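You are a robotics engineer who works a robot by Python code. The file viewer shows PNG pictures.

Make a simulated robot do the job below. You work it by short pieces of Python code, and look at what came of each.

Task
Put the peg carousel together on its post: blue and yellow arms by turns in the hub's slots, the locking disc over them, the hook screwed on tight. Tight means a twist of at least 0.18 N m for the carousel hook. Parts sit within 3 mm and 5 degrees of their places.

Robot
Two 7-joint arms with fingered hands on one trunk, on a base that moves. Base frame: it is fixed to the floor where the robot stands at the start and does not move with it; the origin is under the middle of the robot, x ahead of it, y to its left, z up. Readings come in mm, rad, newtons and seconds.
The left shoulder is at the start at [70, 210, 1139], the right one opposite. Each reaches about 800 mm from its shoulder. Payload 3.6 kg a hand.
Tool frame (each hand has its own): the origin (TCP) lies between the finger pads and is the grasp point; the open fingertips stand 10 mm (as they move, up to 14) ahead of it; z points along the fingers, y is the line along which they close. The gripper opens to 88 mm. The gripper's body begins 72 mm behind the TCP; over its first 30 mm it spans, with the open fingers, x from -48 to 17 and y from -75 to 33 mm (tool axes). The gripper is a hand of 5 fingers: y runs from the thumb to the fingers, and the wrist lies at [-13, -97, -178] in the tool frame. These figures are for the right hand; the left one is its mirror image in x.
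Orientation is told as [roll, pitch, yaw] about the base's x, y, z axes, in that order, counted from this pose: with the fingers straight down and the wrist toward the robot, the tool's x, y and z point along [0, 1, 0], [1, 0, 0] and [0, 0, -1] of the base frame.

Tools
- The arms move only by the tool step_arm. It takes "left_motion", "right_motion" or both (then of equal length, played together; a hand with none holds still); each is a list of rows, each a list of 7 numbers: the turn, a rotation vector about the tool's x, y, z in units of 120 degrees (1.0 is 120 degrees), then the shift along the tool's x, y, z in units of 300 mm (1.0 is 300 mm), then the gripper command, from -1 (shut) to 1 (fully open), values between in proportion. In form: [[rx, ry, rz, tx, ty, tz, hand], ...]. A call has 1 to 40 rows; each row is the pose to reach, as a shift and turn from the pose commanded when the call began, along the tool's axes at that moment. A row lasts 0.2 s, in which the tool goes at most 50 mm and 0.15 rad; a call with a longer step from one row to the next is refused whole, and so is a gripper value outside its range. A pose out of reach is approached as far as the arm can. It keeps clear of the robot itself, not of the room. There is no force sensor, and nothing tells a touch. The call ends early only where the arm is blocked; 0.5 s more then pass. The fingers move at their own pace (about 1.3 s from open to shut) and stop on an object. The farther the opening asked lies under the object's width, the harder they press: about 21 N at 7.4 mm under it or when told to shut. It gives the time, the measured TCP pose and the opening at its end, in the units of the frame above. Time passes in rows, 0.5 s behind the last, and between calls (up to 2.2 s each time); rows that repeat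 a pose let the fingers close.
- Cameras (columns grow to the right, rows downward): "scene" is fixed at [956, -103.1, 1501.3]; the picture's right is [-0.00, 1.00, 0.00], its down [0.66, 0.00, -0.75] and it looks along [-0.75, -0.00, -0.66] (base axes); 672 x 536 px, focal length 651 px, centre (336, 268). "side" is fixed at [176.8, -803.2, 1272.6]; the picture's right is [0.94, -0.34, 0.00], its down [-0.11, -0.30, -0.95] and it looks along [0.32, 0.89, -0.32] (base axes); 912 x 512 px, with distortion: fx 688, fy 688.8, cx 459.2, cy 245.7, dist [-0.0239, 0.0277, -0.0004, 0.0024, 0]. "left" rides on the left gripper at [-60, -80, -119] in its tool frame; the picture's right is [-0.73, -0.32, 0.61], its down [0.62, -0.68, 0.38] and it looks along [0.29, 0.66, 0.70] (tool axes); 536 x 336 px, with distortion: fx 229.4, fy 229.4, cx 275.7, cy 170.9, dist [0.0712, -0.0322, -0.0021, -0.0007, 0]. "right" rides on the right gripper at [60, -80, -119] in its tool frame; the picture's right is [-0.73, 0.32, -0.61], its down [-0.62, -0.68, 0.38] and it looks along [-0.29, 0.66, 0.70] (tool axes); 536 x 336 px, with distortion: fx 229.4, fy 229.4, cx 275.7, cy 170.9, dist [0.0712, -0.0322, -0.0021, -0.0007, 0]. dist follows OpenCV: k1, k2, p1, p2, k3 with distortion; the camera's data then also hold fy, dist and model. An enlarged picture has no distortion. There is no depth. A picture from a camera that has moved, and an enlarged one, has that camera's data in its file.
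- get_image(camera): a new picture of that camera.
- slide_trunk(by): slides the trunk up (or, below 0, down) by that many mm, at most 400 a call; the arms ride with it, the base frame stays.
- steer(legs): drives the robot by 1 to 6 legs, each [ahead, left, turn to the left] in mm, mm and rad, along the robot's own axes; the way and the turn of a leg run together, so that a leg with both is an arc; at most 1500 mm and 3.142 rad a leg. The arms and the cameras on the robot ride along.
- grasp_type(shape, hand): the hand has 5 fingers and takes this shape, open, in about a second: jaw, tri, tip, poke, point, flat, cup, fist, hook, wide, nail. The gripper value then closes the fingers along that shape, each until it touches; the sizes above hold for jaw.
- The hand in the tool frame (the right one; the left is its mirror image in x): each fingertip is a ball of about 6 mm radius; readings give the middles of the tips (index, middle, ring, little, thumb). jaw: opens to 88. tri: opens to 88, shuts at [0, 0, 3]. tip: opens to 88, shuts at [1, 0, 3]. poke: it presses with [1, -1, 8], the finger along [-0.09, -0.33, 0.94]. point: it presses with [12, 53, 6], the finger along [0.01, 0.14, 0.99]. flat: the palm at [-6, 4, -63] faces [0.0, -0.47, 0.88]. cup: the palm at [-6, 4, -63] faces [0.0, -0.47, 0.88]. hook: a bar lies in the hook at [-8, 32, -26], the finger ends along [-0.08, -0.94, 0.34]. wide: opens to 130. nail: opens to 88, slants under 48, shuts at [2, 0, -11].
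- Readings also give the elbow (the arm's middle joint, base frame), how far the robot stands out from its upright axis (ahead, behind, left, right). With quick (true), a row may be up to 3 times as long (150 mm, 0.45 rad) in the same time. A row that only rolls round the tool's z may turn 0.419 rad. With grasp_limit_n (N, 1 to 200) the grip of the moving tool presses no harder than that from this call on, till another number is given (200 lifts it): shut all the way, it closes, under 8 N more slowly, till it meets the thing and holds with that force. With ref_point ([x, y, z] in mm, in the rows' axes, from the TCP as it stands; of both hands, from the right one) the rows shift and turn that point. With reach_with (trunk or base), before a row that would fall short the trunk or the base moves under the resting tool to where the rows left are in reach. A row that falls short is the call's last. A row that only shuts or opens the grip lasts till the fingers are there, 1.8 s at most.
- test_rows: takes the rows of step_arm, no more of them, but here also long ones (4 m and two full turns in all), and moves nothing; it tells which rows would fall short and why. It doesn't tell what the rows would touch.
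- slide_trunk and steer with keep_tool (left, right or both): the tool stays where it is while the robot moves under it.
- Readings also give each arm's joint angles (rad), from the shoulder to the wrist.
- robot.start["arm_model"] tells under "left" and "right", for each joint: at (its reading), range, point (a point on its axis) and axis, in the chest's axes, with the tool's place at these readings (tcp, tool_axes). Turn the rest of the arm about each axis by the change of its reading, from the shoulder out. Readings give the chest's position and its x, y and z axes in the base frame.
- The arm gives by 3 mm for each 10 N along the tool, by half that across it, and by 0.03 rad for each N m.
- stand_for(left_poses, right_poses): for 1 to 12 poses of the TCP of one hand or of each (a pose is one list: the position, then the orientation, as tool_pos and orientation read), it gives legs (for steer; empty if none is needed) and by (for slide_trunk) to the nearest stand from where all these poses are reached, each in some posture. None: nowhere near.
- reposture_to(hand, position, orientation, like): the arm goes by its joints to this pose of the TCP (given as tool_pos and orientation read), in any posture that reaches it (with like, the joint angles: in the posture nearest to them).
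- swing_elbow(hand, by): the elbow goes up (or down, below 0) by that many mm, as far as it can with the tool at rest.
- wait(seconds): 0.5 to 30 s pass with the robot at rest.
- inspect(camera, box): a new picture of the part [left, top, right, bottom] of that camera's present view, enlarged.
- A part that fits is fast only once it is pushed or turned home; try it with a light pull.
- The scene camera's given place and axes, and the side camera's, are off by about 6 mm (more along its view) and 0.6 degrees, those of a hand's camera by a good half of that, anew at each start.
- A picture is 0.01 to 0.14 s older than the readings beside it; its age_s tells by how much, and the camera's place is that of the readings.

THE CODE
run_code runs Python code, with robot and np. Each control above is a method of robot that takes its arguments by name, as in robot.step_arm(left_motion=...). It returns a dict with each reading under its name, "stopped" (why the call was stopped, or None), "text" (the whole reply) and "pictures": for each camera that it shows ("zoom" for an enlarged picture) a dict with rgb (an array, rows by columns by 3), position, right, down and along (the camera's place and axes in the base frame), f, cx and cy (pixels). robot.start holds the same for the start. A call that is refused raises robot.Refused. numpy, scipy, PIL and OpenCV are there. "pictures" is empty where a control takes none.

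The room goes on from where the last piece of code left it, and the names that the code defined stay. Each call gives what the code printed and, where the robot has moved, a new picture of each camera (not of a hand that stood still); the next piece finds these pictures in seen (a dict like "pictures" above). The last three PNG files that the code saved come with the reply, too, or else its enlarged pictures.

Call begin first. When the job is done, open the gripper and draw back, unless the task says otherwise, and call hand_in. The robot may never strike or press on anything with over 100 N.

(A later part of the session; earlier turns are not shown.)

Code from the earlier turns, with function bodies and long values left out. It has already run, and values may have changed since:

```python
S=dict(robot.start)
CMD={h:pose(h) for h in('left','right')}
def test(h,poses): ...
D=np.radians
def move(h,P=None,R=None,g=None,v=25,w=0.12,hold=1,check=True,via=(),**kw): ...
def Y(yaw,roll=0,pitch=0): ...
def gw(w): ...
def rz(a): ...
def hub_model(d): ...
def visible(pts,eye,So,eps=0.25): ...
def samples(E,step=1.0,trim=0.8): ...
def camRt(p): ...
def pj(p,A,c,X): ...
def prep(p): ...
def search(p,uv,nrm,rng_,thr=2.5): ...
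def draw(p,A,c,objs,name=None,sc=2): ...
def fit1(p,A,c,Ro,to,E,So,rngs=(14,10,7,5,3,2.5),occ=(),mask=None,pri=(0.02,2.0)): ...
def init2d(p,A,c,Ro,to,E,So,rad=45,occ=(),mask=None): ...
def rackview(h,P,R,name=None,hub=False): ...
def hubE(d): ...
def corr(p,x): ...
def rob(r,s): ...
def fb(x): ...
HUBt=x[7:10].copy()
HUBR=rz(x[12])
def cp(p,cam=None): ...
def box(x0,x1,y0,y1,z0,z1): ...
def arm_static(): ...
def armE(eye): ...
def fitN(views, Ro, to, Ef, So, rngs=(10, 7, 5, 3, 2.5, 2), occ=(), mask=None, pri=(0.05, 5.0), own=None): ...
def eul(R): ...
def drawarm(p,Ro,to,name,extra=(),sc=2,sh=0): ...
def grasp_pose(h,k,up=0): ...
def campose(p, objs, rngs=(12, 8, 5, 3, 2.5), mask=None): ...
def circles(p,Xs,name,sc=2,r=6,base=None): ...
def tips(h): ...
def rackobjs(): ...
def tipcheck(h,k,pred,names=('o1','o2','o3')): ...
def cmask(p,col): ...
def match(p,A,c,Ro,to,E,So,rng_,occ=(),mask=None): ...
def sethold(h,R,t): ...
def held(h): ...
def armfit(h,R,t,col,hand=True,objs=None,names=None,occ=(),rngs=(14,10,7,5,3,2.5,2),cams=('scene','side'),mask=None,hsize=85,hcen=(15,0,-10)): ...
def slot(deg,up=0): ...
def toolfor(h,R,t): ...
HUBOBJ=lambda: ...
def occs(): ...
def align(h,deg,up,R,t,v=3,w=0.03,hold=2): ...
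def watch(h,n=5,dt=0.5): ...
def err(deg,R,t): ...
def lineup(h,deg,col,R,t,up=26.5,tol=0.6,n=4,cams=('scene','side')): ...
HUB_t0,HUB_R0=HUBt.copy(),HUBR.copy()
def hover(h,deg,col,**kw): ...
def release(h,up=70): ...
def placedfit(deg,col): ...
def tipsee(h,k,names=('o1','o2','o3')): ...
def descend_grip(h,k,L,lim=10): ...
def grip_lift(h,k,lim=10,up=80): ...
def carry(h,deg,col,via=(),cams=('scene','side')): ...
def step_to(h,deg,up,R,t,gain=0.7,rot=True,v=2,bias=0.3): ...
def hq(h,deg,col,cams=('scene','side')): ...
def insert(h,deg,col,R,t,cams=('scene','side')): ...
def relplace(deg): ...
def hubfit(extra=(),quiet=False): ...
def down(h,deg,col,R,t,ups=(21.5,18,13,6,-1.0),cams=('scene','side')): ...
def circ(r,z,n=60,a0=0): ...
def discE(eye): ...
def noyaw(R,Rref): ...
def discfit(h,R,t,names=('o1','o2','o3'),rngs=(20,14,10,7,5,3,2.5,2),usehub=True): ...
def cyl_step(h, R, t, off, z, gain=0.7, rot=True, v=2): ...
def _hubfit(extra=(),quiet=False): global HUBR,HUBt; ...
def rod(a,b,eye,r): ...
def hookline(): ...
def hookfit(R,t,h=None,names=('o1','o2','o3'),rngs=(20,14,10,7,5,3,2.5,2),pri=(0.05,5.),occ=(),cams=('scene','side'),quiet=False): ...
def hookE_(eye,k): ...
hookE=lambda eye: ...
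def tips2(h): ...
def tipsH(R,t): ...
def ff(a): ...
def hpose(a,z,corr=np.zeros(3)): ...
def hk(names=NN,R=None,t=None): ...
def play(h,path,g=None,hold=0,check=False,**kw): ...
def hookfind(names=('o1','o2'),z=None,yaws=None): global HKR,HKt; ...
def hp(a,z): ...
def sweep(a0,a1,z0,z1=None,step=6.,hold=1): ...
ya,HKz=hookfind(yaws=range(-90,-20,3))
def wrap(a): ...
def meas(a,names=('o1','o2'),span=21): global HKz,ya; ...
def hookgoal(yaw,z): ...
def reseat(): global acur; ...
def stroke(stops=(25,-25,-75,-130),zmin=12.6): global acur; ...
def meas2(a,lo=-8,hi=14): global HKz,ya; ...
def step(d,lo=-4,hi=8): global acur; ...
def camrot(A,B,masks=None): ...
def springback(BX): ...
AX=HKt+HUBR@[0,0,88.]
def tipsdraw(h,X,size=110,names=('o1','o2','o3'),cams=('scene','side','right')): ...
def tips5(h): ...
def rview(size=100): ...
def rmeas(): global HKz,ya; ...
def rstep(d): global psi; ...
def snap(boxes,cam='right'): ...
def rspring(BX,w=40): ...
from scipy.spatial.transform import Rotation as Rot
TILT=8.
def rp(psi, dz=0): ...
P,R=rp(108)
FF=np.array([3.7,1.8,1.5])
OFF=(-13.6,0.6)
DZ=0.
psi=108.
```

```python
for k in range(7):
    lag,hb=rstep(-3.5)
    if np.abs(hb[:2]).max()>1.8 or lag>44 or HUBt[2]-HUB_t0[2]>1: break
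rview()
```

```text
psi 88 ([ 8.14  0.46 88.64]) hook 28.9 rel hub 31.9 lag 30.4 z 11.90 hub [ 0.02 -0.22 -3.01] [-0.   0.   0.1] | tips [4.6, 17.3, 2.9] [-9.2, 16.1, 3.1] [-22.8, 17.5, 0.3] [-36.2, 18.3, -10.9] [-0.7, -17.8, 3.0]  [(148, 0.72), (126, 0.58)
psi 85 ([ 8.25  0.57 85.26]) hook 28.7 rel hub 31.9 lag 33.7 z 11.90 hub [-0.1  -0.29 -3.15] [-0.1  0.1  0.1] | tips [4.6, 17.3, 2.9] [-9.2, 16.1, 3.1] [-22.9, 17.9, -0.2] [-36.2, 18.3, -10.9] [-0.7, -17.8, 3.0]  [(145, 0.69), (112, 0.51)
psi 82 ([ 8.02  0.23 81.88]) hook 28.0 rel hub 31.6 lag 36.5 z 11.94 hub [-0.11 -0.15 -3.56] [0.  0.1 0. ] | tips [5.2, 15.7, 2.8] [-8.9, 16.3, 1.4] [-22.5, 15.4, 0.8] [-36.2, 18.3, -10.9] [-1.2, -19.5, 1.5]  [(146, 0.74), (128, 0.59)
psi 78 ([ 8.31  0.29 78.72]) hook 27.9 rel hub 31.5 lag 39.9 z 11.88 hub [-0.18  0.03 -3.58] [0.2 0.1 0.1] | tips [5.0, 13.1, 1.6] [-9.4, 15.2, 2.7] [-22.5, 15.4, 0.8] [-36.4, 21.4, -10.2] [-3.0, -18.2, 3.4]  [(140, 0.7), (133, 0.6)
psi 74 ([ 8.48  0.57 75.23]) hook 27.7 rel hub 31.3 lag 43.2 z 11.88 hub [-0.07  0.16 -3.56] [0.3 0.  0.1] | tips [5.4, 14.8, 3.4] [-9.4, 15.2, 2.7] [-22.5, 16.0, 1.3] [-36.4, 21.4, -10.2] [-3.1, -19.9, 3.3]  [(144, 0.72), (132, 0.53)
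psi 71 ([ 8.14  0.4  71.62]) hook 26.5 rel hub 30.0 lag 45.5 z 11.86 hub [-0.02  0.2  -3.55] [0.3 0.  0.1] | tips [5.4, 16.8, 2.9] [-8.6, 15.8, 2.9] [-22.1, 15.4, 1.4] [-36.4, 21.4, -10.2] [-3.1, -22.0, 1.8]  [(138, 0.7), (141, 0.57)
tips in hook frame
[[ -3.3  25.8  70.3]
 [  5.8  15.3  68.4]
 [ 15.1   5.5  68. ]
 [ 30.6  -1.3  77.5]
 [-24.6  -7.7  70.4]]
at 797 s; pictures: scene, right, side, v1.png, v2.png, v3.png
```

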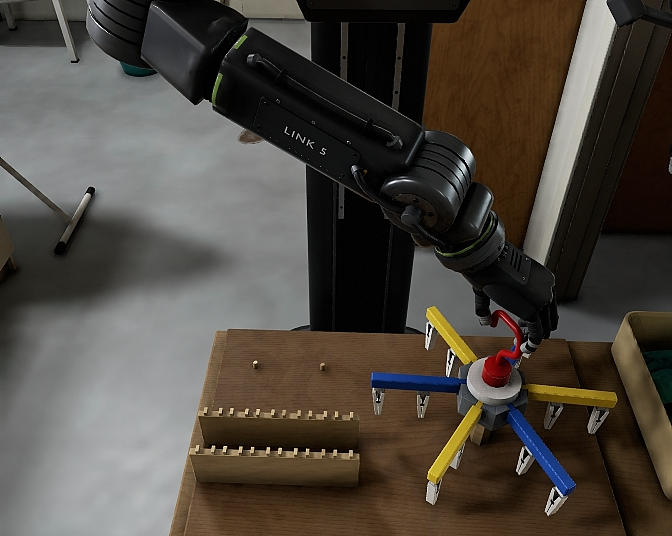

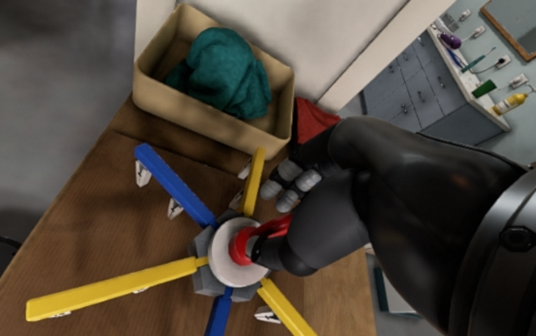

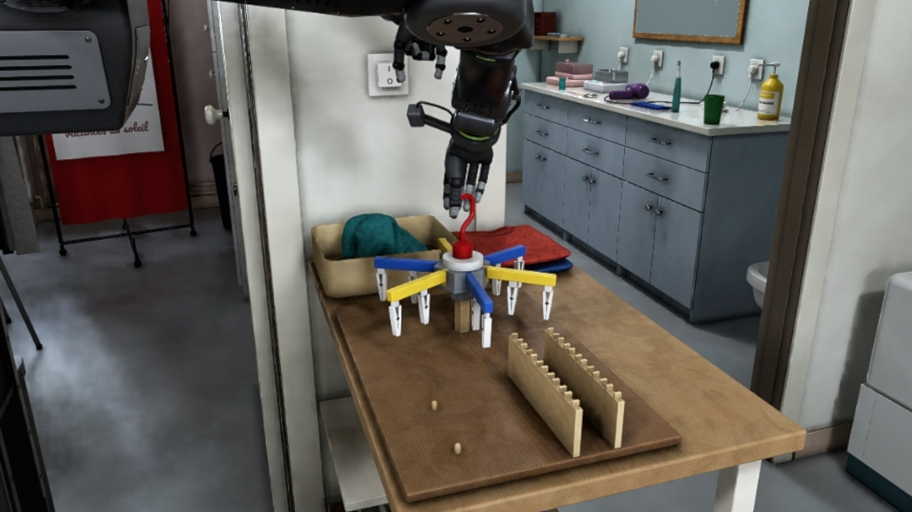

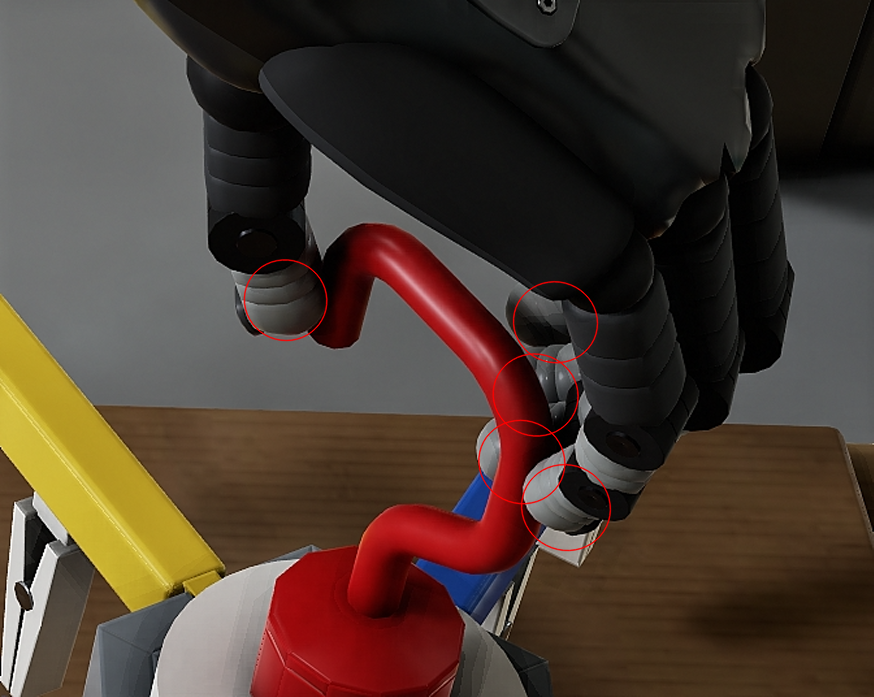

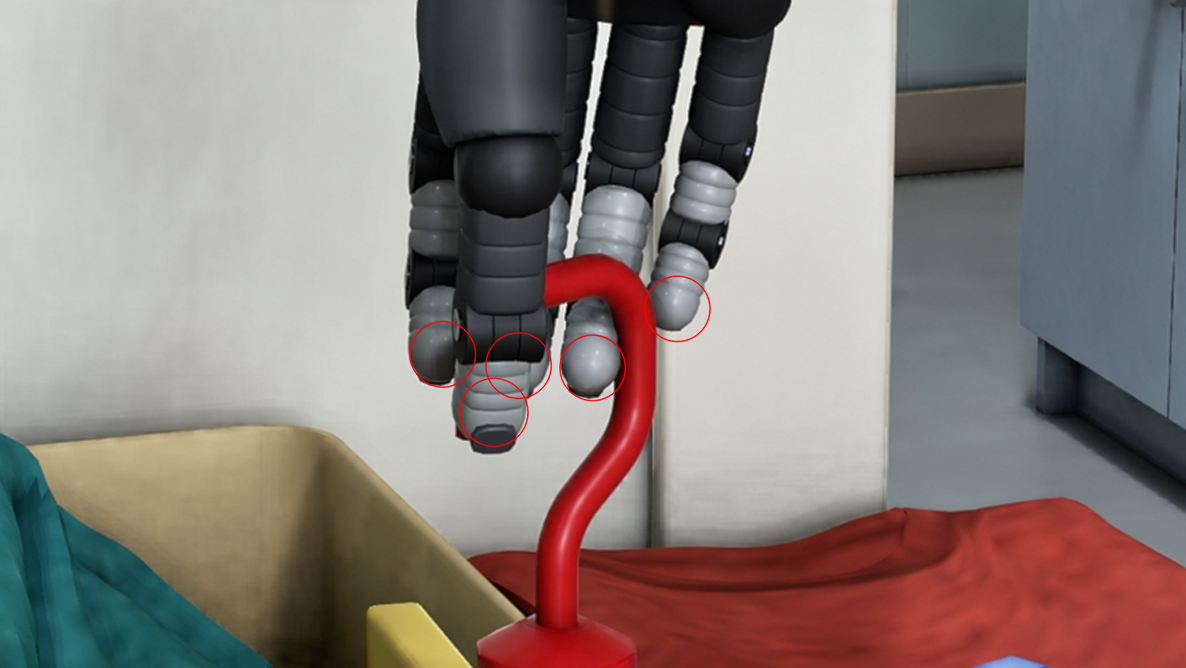

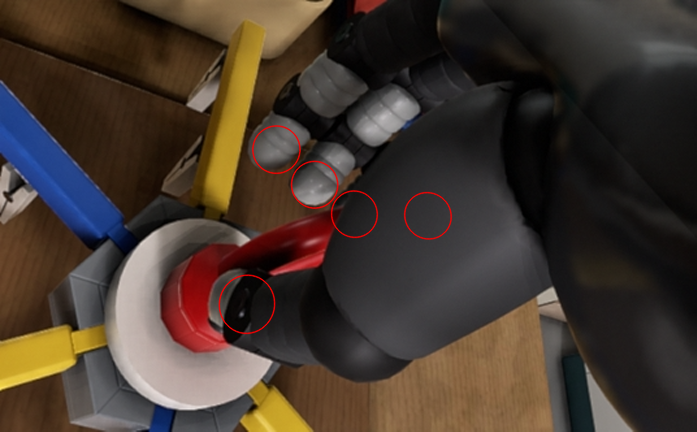

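```python
WG=21.5
for w in (18,14.5):
    play('right',[CMD['right']]*2,g=gw(w),hold=4);WG=w;print('w',w,S['right_gripper_width'])
    lag,hb=rmeas()
    if np.abs(hb[:2]).max()>1.8 or HUBt[2]-HUB_t0[2]>1: break
rview()
```

```text
w 18 19.7
psi 71 ([ 8.14  0.52 71.56]) hook 21.7 rel hub 24.8 lag 40.7 z 11.85 hub [-0.32  0.29 -3.16] [0.4 0.2 0.1] | tips [5.3, 12.8, 3.4] [-8.8, 14.9, 3.3] [-22.9, 14.1, 0.8] [-36.8, 20.0, -10.3] [-1.8, -19.1, 2.4]  [(142, 0.73), (134, 0.54)
w 14.5 17.0
psi 71 ([ 8.19  0.63 71.73]) hook 21.2 rel hub 24.3 lag 40.2 z 11.84 hub [-0.44  0.29 -3.04] [0.4 0.3 0.1] | tips [5.1, 9.6, 2.4] [-8.4, 11.4, 2.5] [-23.1, 13.7, 2.7] [-36.8, 20.0, -10.3] [-2.1, -17.4, 3.0]  [(144, 0.74), (128, 0.51)
tips in hook frame
[[-10.7  19.7  70.7]
 [  0.8  12.6  68.7]
 [ 13.4   5.1  66.5]
 [ 29.3   0.2  77.4]
 [-22.4  -5.6  69.2]]
at 801 s; pictures: scene, right, side, v1.png, v2.png, v3.png
```

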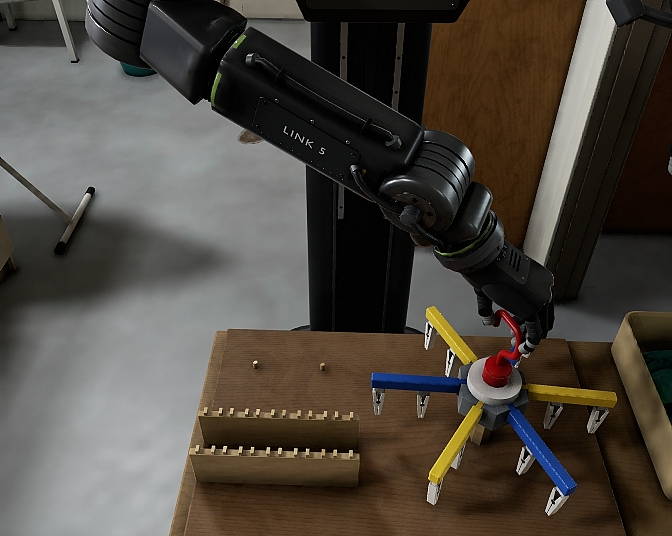

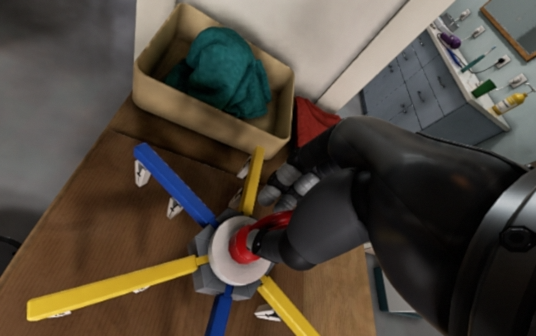

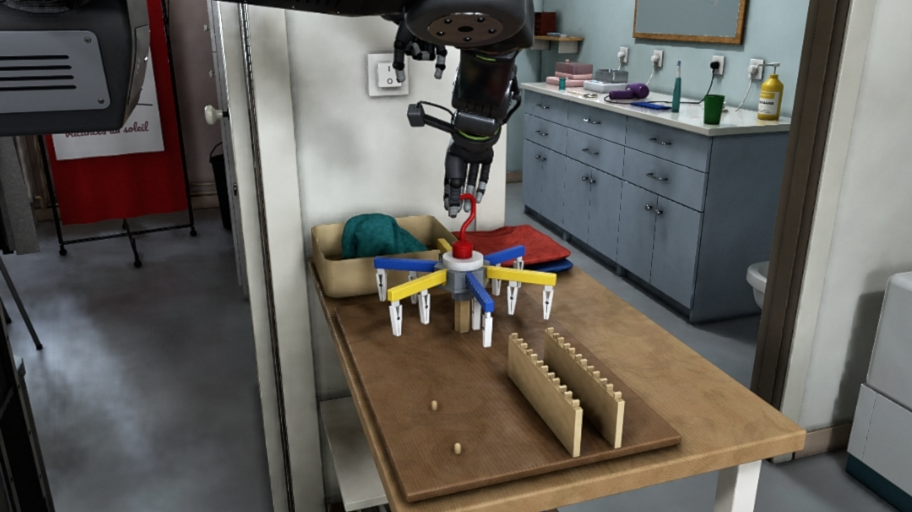

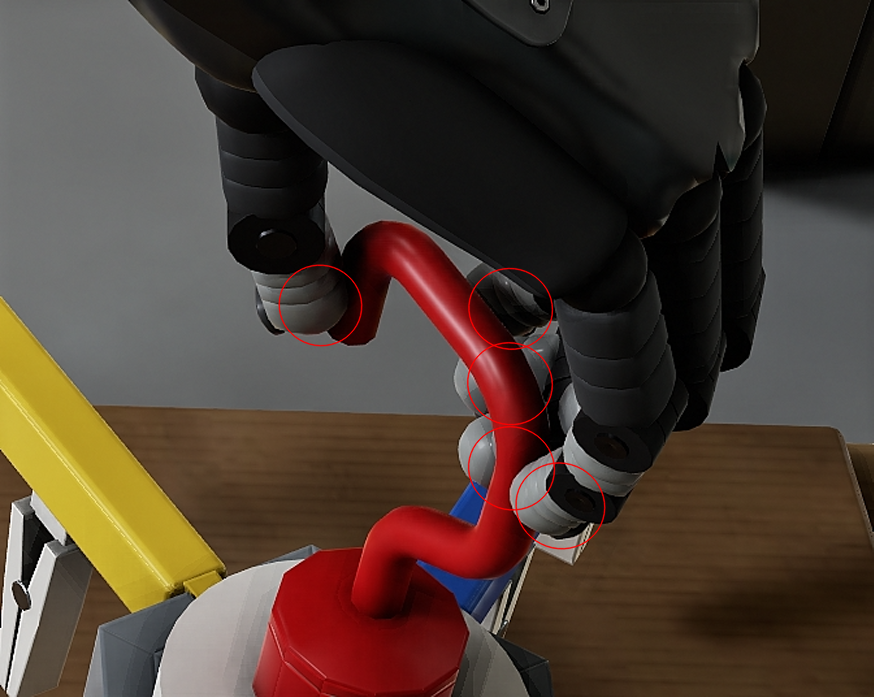

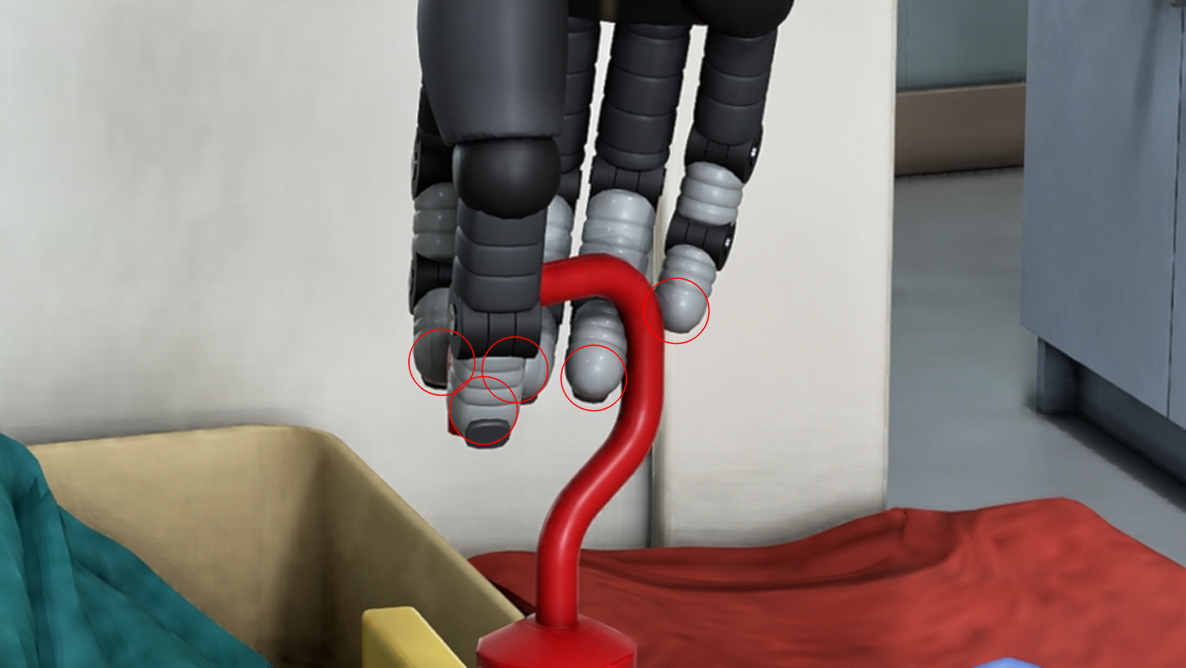

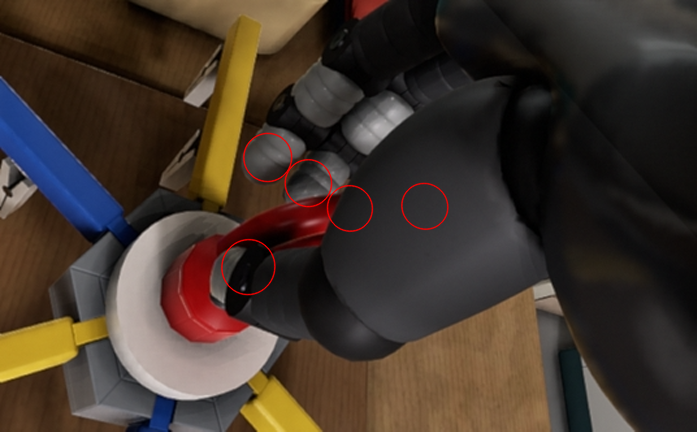

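```python
BXR=[[0,0,135,85],[400,0,535,90],[375,235,470,335]]
w=rspring(BXR,34)
rmeas();rview()
```

```text
spring-back mrad [ 1.    0.49 -4.84] 93 0.21 -> twist 0.161 N m | readings [-2. -3. -5.] [ 0.9 -0.9  0. ]
psi 71 ([ 8.08  0.46 71.45]) hook 21.9 rel hub 24.7 lag 40.9 z 11.87 hub [-0.02 -0.03 -2.84] [0.2 0.  0.1] | tips [4.6, 22.1, 2.2] [-8.5, 21.9, 3.8] [-23.4, 23.6, -0.3] [-35.3, 25.5, -9.5] [1.0, -23.5, 3.0]  [(163, 0.85), (133, 0.55)
tips in hook frame
[[ -0.4  28.2  70.8]
 [  9.2  19.8  67.3]
 [ 21.9  11.1  69.3]
 [ 33.2   4.1  76.7]
 [-27.3  -8.7  69.8]]
at 804 s; pictures: scene, right, side, v1.png, v2.png, v3.png
```

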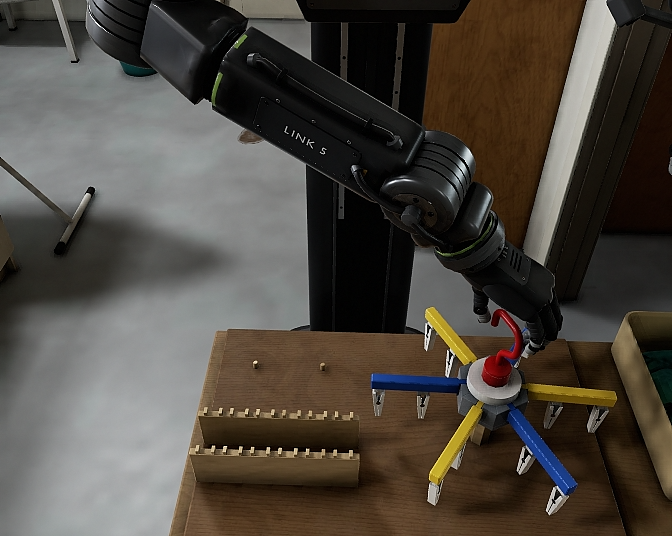

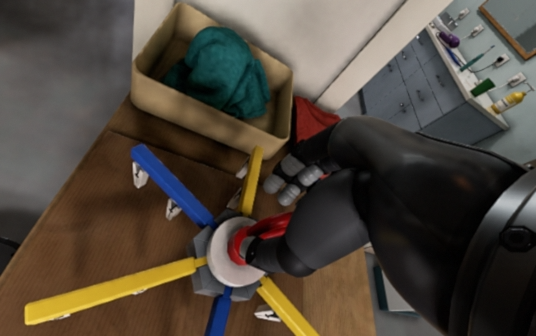

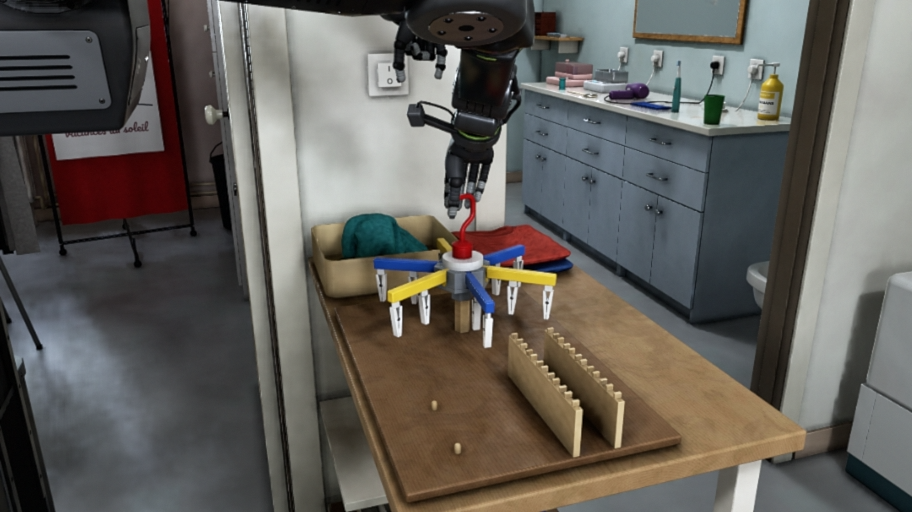

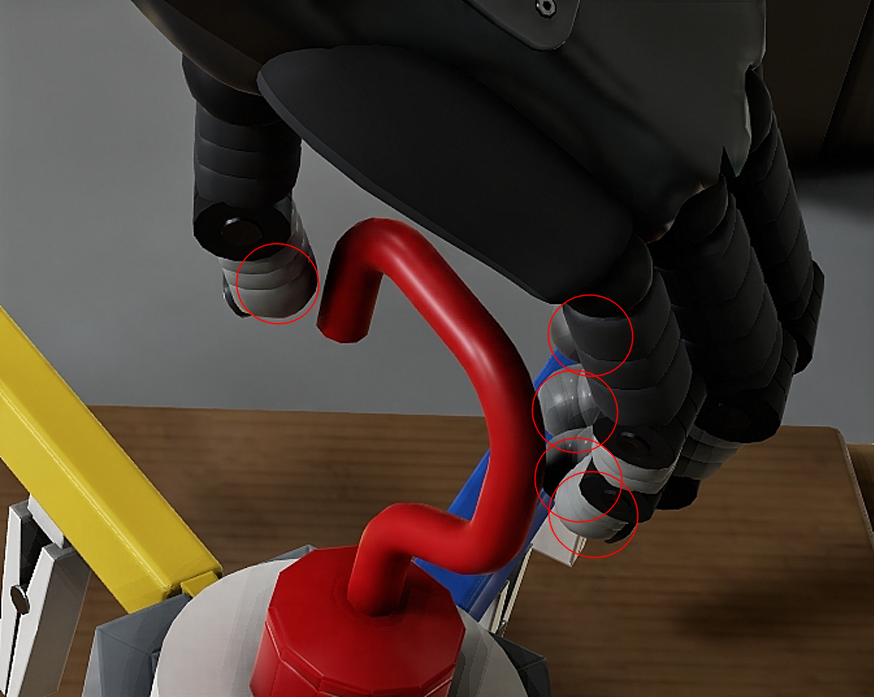

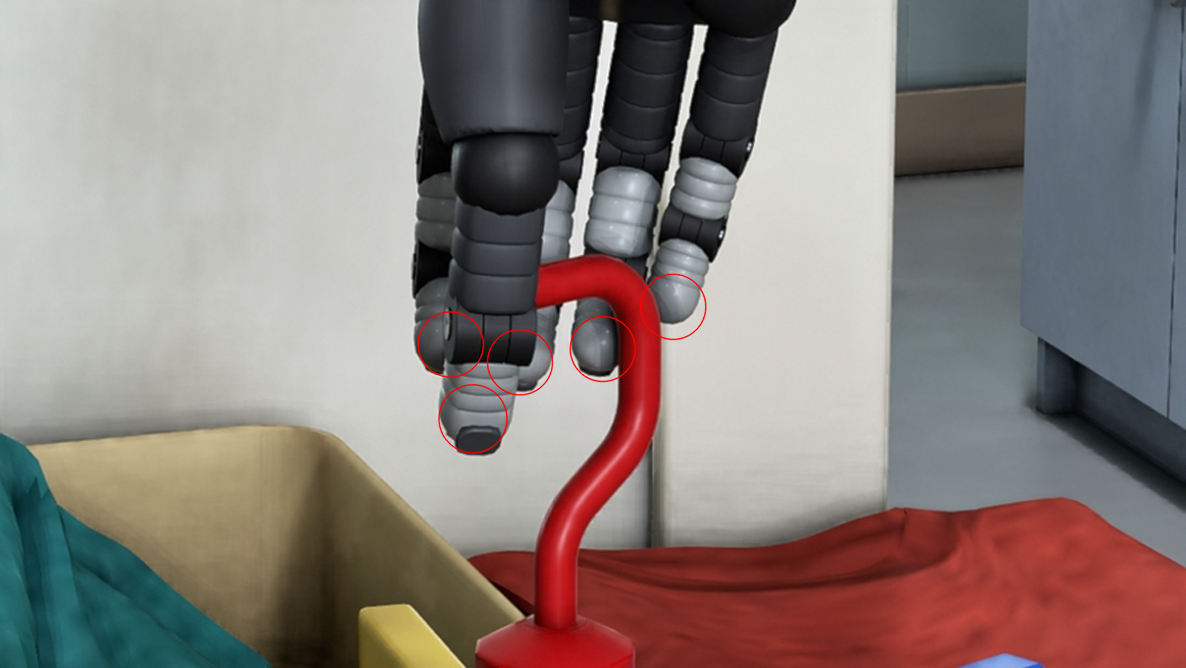

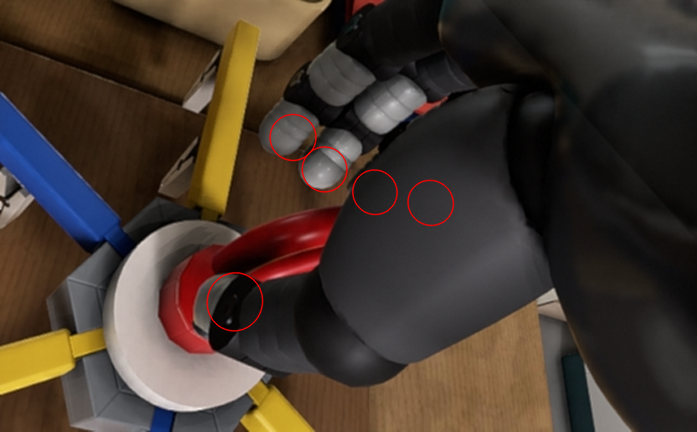

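```python
OFF=(-11.3,-0.3)
print(test('right',[rp(60),rp(40),rp(20),rp(5),rp(5,60)]))
move('right',*rp(psi,DZ),v=2,hold=1);rmeas()
for k in range(7):
    lag,hb=rstep(-3.5)
    if np.abs(hb[:2]).max()>1.8 or lag>59 or HUBt[2]-HUB_t0[2]>1: break
rview()
```

```text
every row is in reach
right fingertips at the last pose, as now bent (base frame): [[525.0, 90.0, 1063.0], [527.0, 77.0, 1060.0], [529.0, 62.0, 1062.0], [533.0, 50.0, 1070.0], [479.0, 81.0, 1062.0]]
psi 71 ([ 8.19  0.46 71.45]) hook 21.9 rel hub 24.8 lag 40.9 z 11.88 hub [-0.02 -0.02 -2.84] [0.1 0.  0.1] | tips [4.6, 22.1, 2.2] [-8.5, 21.9, 3.8] [-23.4, 23.6, -0.3] [-35.3, 25.5, -9.5] [1.0, -23.5, 3.0]  [(157, 0.8), (138, 0.59)
psi 68 ([ 8.14  0.74 67.72]) hook 21.8 rel hub 24.7 lag 44.3 z 11.84 hub [ 0.04  0.02 -2.97] [ 0.2 -0.   0.1] | tips [4.6, 22.1, 2.2] [-8.5, 21.9, 3.8] [-23.4, 23.6, -0.3] [-35.3, 25.5, -9.5] [1.0, -23.5, 3.0]  [(152, 0.76), (136, 0.59)
psi 64 ([ 8.19  0.46 64.23]) hook 21.5 rel hub 24.7 lag 47.5 z 11.85 hub [-0.03 -0.08 -3.2 ] [0.1 0.  0. ] | tips [4.6, 22.1, 2.2] [-8.5, 21.9, 3.8] [-22.7, 24.0, 0.4] [-35.3, 25.5, -9.5] [-0.3, -25.1, 4.0]  [(156, 0.8), (138, 0.6)
psi 60 ([ 8.25  0.52 60.79]) hook 21.3 rel hub 24.7 lag 50.8 z 11.84 hub [ 0.05 -0.04 -3.44] [ 0.1 -0.   0. ] | tips [4.6, 22.1, 2.2] [-8.5, 21.9, 3.8] [-22.9, 24.8, 1.1] [-34.5, 24.8, -10.1] [0.3, -24.1, 1.8]  [(142, 0.69), (138, 0.6)
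psi 57 ([ 7.79  0.46 57.58]) hook 20.9 rel hub 24.5 lag 53.9 z 11.83 hub [ 0.1  -0.07 -3.58] [ 0.1 -0.1  0. ] | tips [4.6, 22.1, 2.2] [-8.5, 21.9, 3.8] [-23.9, 25.4, -0.3] [-34.5, 24.8, -10.1] [0.4, -25.3, 2.7]  [(143, 0.7), (139, 0.57)
psi 54 ([ 8.25  0.29 53.97]) hook 20.7 rel hub 24.4 lag 57.2 z 11.84 hub [ 0.03  0.01 -3.68] [ 0.2 -0.   0. ] | tips [4.6, 22.1, 2.2] [-8.5, 21.9, 3.8] [-22.5, 25.2, 0.0] [-34.5, 24.8, -10.1] [-1.1, -24.9, 3.1]  [(137, 0.65), (137, 0.63)
psi 50 ([ 8.25  0.29 50.76]) hook 22.2 rel hub 24.3 lag 62.2 z 11.88 hub [ 1.1   0.35 -2.1 ] [ 0.4 -0.8  0.1] | tips [4.6, 22.1, 2.2] [-8.5, 21.9, 3.8] [-24.0, 24.0, 0.2] [-34.5, 24.8, -10.1] [4.4, -20.6, 2.0]  [(146, 0.74), (161, 0.7)
tips in hook frame
[[ 12.8  29.8  71.6]
 [ 18.7  18.4  68.4]
 [ 28.1   5.5  70. ]
 [ 34.6  -4.3  78.8]
 [-24.6   9.2  72.5]]
at 812 s; pictures: scene, right, side, v1.png, v2.png, v3.png
```

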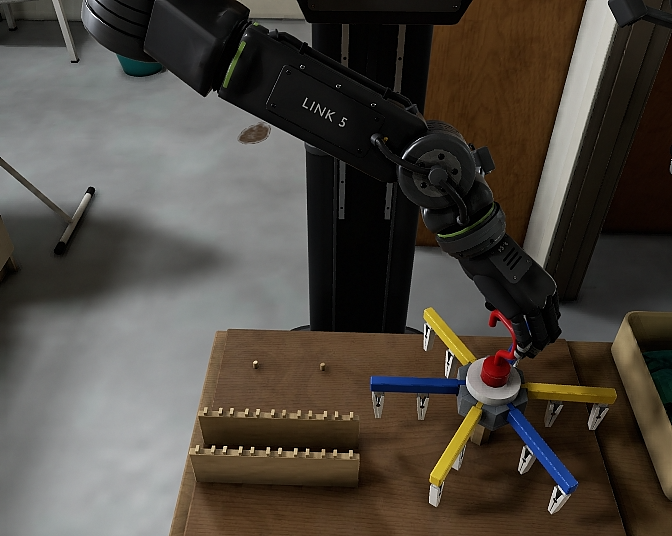

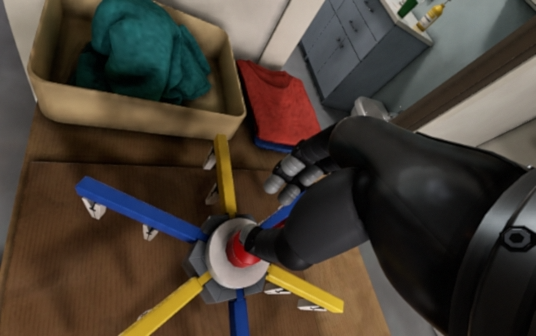

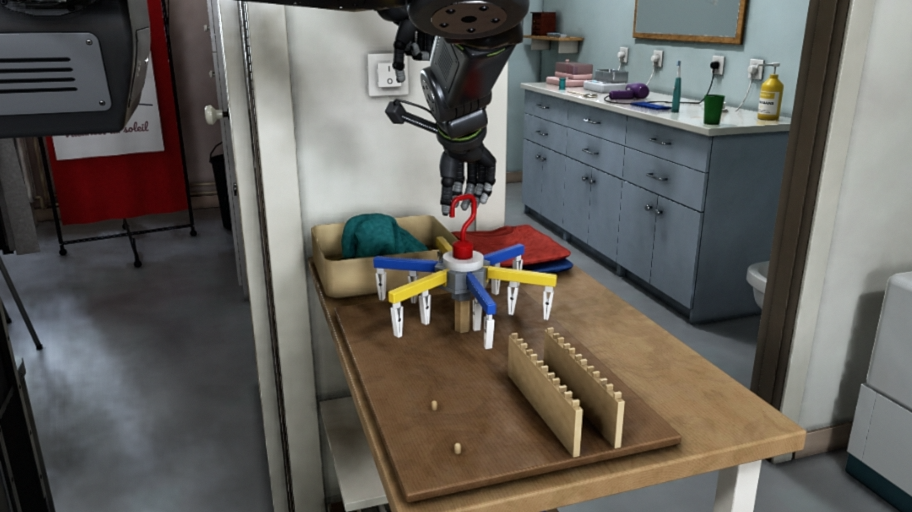

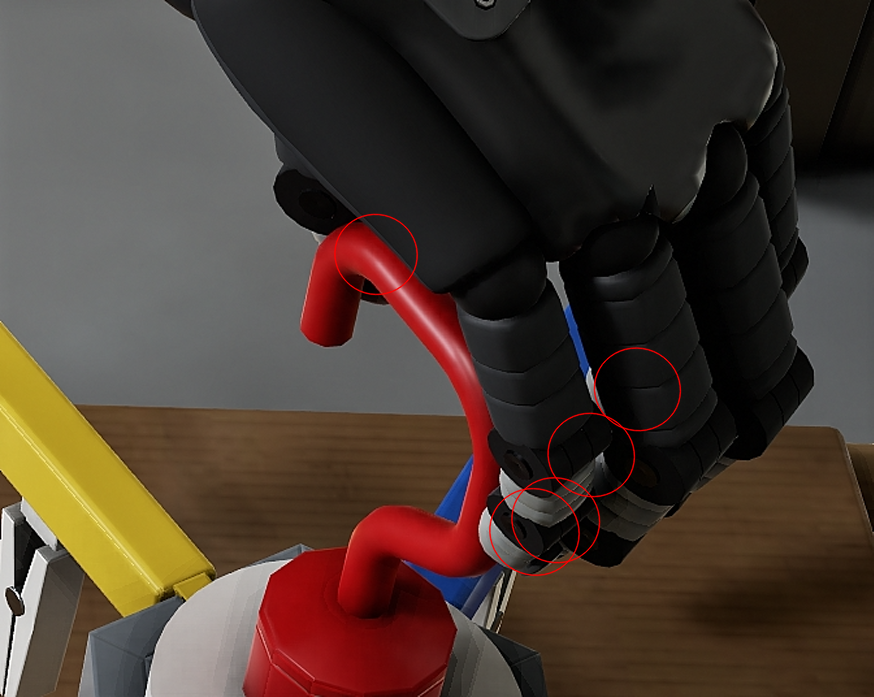

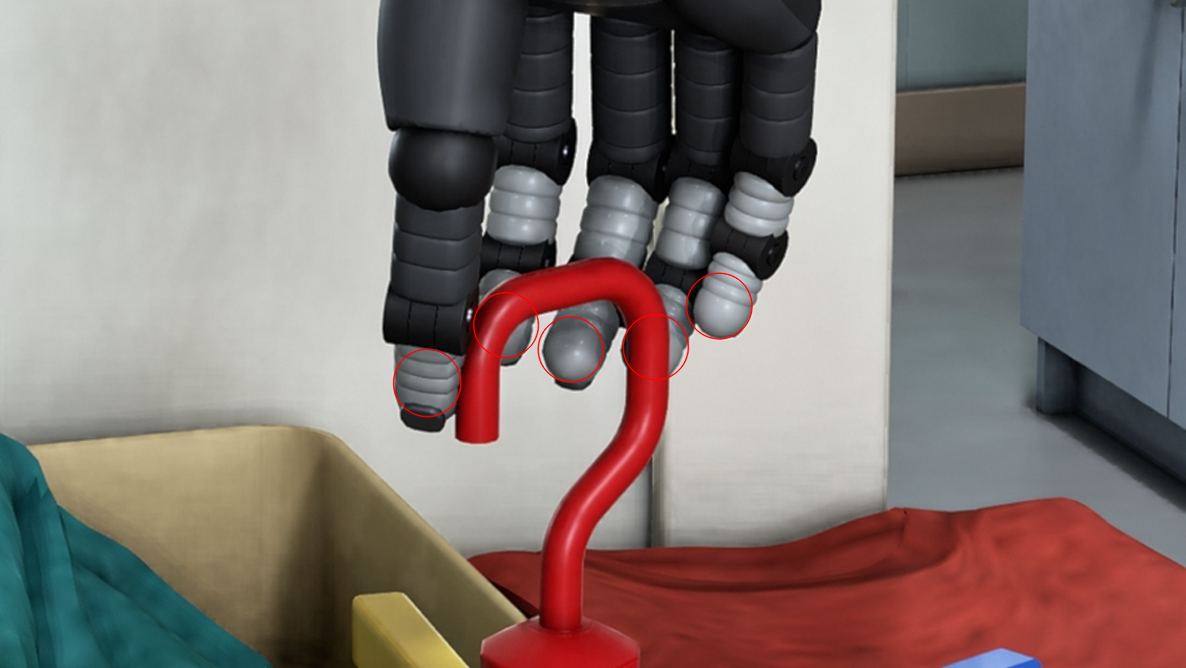

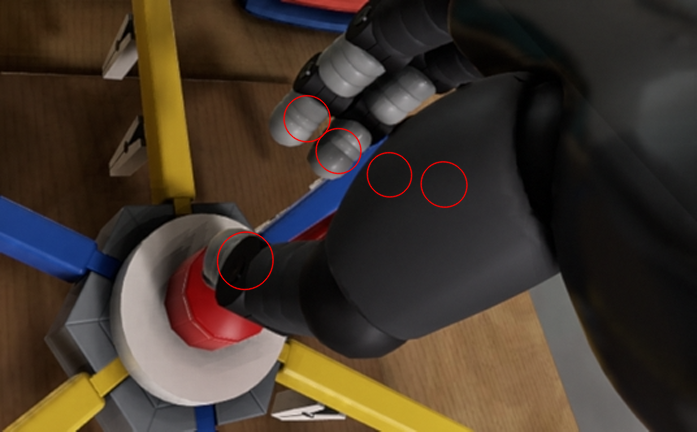

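```python
play('right',[CMD['right']]*2,g=gw(58),hold=4);rmeas()
rstep(ya+90-52-psi)
play('right',[CMD['right']]*2,g=gw(46),hold=4);rmeas();print(np.array(S['right_tool_pos'])-CMD['right'][0]);rview()
```

```text
psi 50 ([ 8.14  0.46 50.42]) hook 23.0 rel hub 24.3 lag 63.0 z 11.88 hub [ 0.02  0.   -1.34] [ 0.2 -0.2  0.1] | tips [4.4, 34.6, 3.0] [-8.6, 35.5, 2.5] [-22.3, 34.9, -0.3] [-35.6, 36.9, -10.5] [0.5, -36.5, 2.5]  [(140, 0.73), (151, 0.68)
psi 61 ([ 7.79  0.57 61.08]) hook 23.1 rel hub 24.5 lag 52.1 z 11.80 hub [ 0.   -0.01 -1.35] [ 0.2 -0.2  0.1] | tips [4.4, 34.6, 3.0] [-8.6, 35.5, 2.5] [-22.3, 34.9, -0.3] [-35.6, 36.9, -10.5] [0.5, -36.5, 2.5]  [(150, 0.76), (140, 0.7)
psi 61 ([ 8.02  0.63 61.02]) hook 23.0 rel hub 24.5 lag 52.0 z 11.84 hub [-0.01 -0.02 -1.48] [ 0.2 -0.1  0.1] | tips [5.2, 28.5, 3.1] [-8.0, 29.0, 3.5] [-22.6, 29.2, 0.2] [-35.9, 30.4, -10.2] [0.3, -30.1, 2.8]  [(155, 0.8), (142, 0.66)
[-4.02 -0.75 -1.61]
tips in hook frame
[[ 12.5  31.8  69.7]
 [ 20.9  21.9  67.5]
 [ 30.2  10.3  68.7]
 [ 40.2  -0.5  77.1]
 [-30.7  -8.1  70. ]]
at 818 s; pictures: scene, right, side, v1.png, v2.png, v3.png
```

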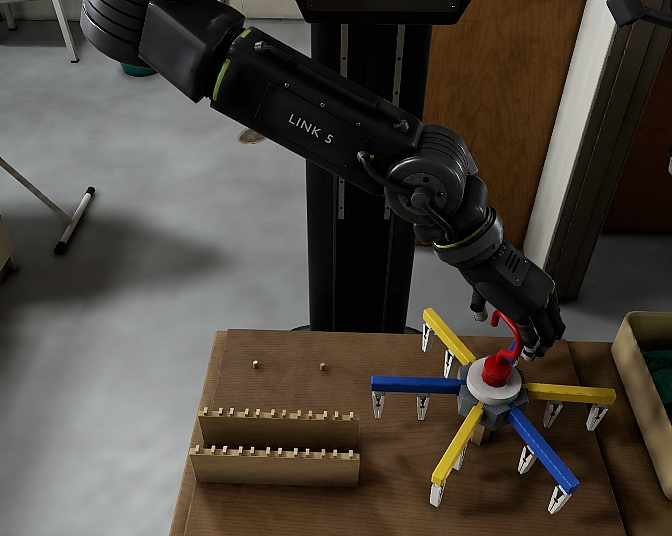

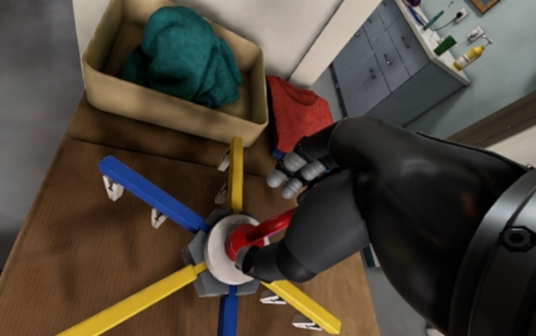

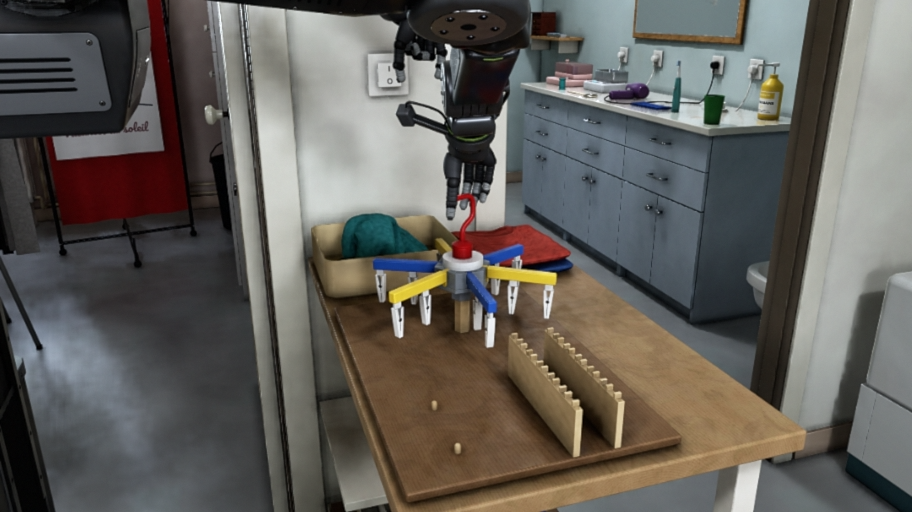

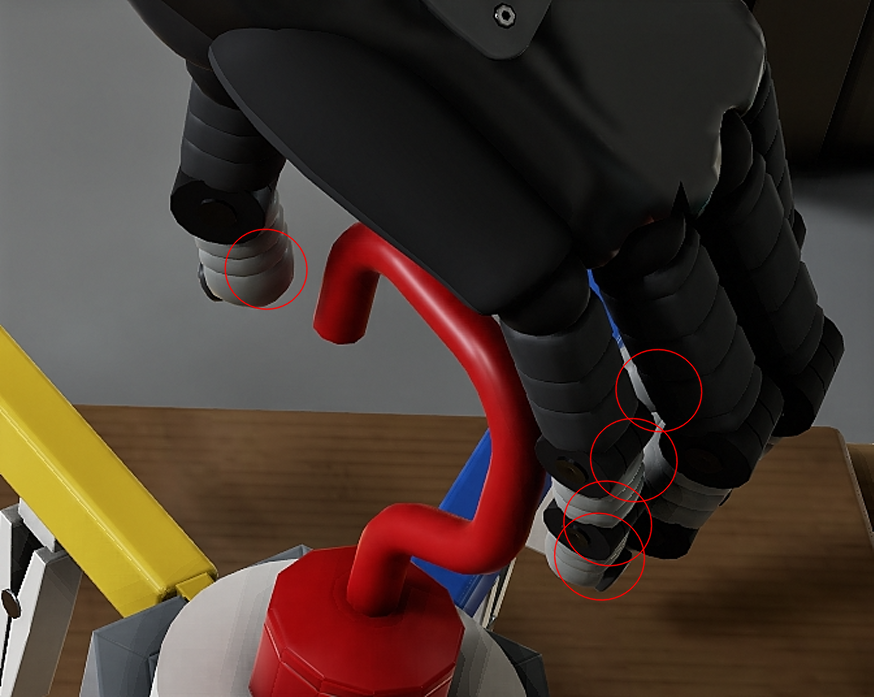

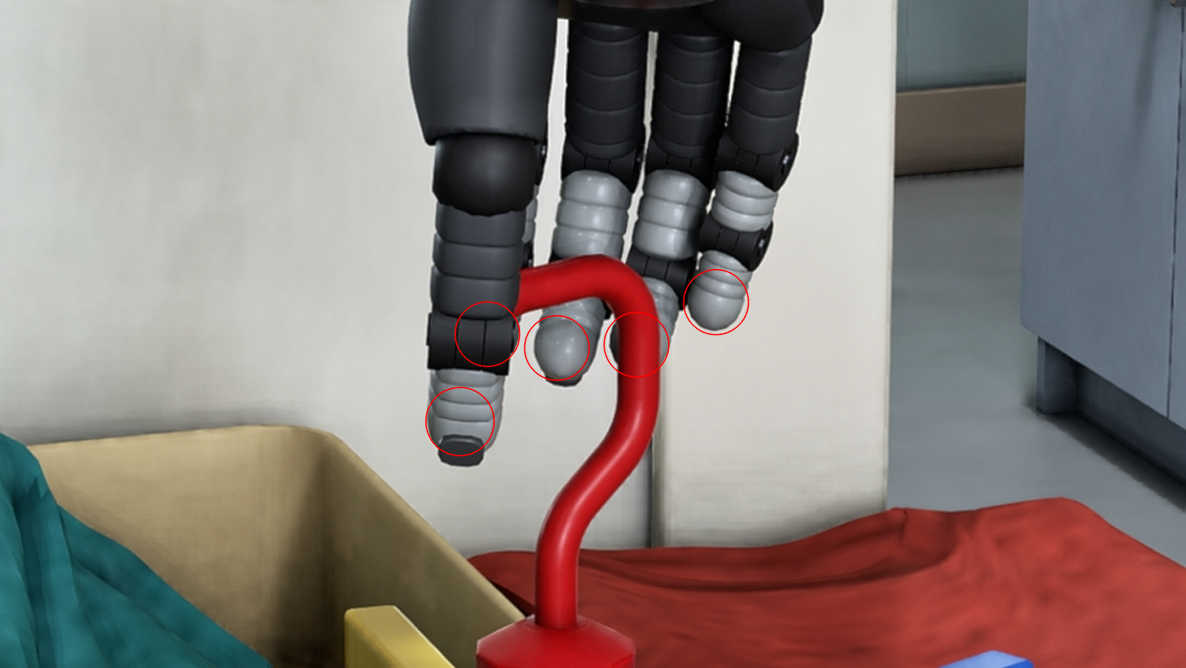

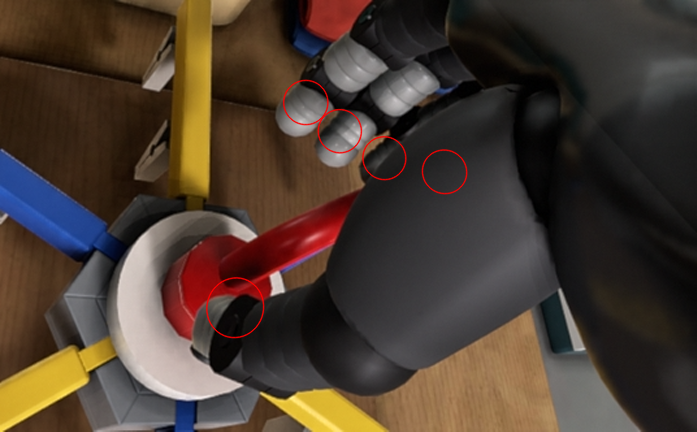

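```python
BXR=[[330,0,490,100],[400,30,535,115],[0,0,110,80]]
play('right',[CMD['right']]*2,hold=1);REF=snap(BXR)
def sq(w):
    play('right',[CMD['right']]*2,g=gw(w),hold=3);B=snap(BXR);om,n,e=camrot(REF,B)
    print('ask %.1f read %.1f | wrist mrad'%(w,S['right_gripper_width']),om,n,round(e,2),'twist %.3f'%(om[2]/30))
    lag,hb=rmeas();return om[2]/30,lag,hb
for w in (37,33.5,30,26.5):
    tq,lag,hb=sq(w)
    if np.abs(hb[:2]).max()>1.8 or lag<43 or tq>0.3 or HUBt[2]-HUB_t0[2]>1: break
rview()
```

```text
ask 37.0 read 34.0 | wrist mrad [0.34 0.31 0.23] 124 0.19 twist 0.008
psi 61 ([ 8.02  0.63 61.25]) hook 21.9 rel hub 24.5 lag 50.9 z 11.83 hub [-0.43  0.26 -2.52] [0.3 0.3 0.1] | tips [4.5, 21.9, 2.6] [-8.9, 22.7, 3.5] [-23.3, 27.2, -0.6] [-36.1, 18.8, -9.5] [-0.2, -23.9, 0.9]  [(127, 0.64), (138, 0.58)
ask 33.5 read 34.0 | wrist mrad [0.32 0.59 1.74] 119 0.2 twist 0.058
psi 61 ([ 8.02  0.63 61.25]) hook 21.2 rel hub 24.5 lag 50.2 z 11.86 hub [ 0.16 -0.1  -3.28] [ 0.1 -0.1  0.1] | tips [4.3, 23.9, 2.3] [-8.9, 22.7, 3.5] [-23.3, 23.8, 0.6] [-36.2, 24.2, -10.2] [0.2, -24.7, 3.5]  [(136, 0.66), (136, 0.56)
ask 30.0 read 29.0 | wrist mrad [0.12 0.11 0.4 ] 123 0.11 twist 0.013
psi 61 ([ 7.91  0.63 61.25]) hook 22.0 rel hub 24.8 lag 51.0 z 11.88 hub [-0.48  0.16 -2.83] [0.3 0.4 0.1] | tips [5.1, 21.9, 2.7] [-9.1, 19.9, 3.6] [-23.0, 28.2, 1.8] [-36.5, 16.7, -9.8] [-0.9, -23.0, 3.0]  [(116, 0.59), (140, 0.58)
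ask 26.5 read 26.4 | wrist mrad [0.47 0.7  0.8 ] 125 0.22 twist 0.027
psi 61 ([ 8.02  0.63 61.25]) hook 23.1 rel hub 25.3 lag 52.1 z 11.78 hub [-0.83  0.31 -2.24] [0.4 0.6 0.2] | tips [4.4, 18.9, 3.3] [-9.2, 17.7, 3.6] [-23.0, 28.5, 0.3] [-35.8, 16.4, -10.6] [0.0, -20.6, 3.1]  [(117, 0.53), (141, 0.57)
tips in hook frame
[[  4.1  22.9  68.5]
 [ 11.5  11.6  66.3]
 [ 28.7   7.2  67.6]
 [ 28.  -11.5  76.6]
 [-24.2  -4.9  67.9]]
at 825 s; pictures: scene, right, side, v1.png, v2.png, v3.png
```

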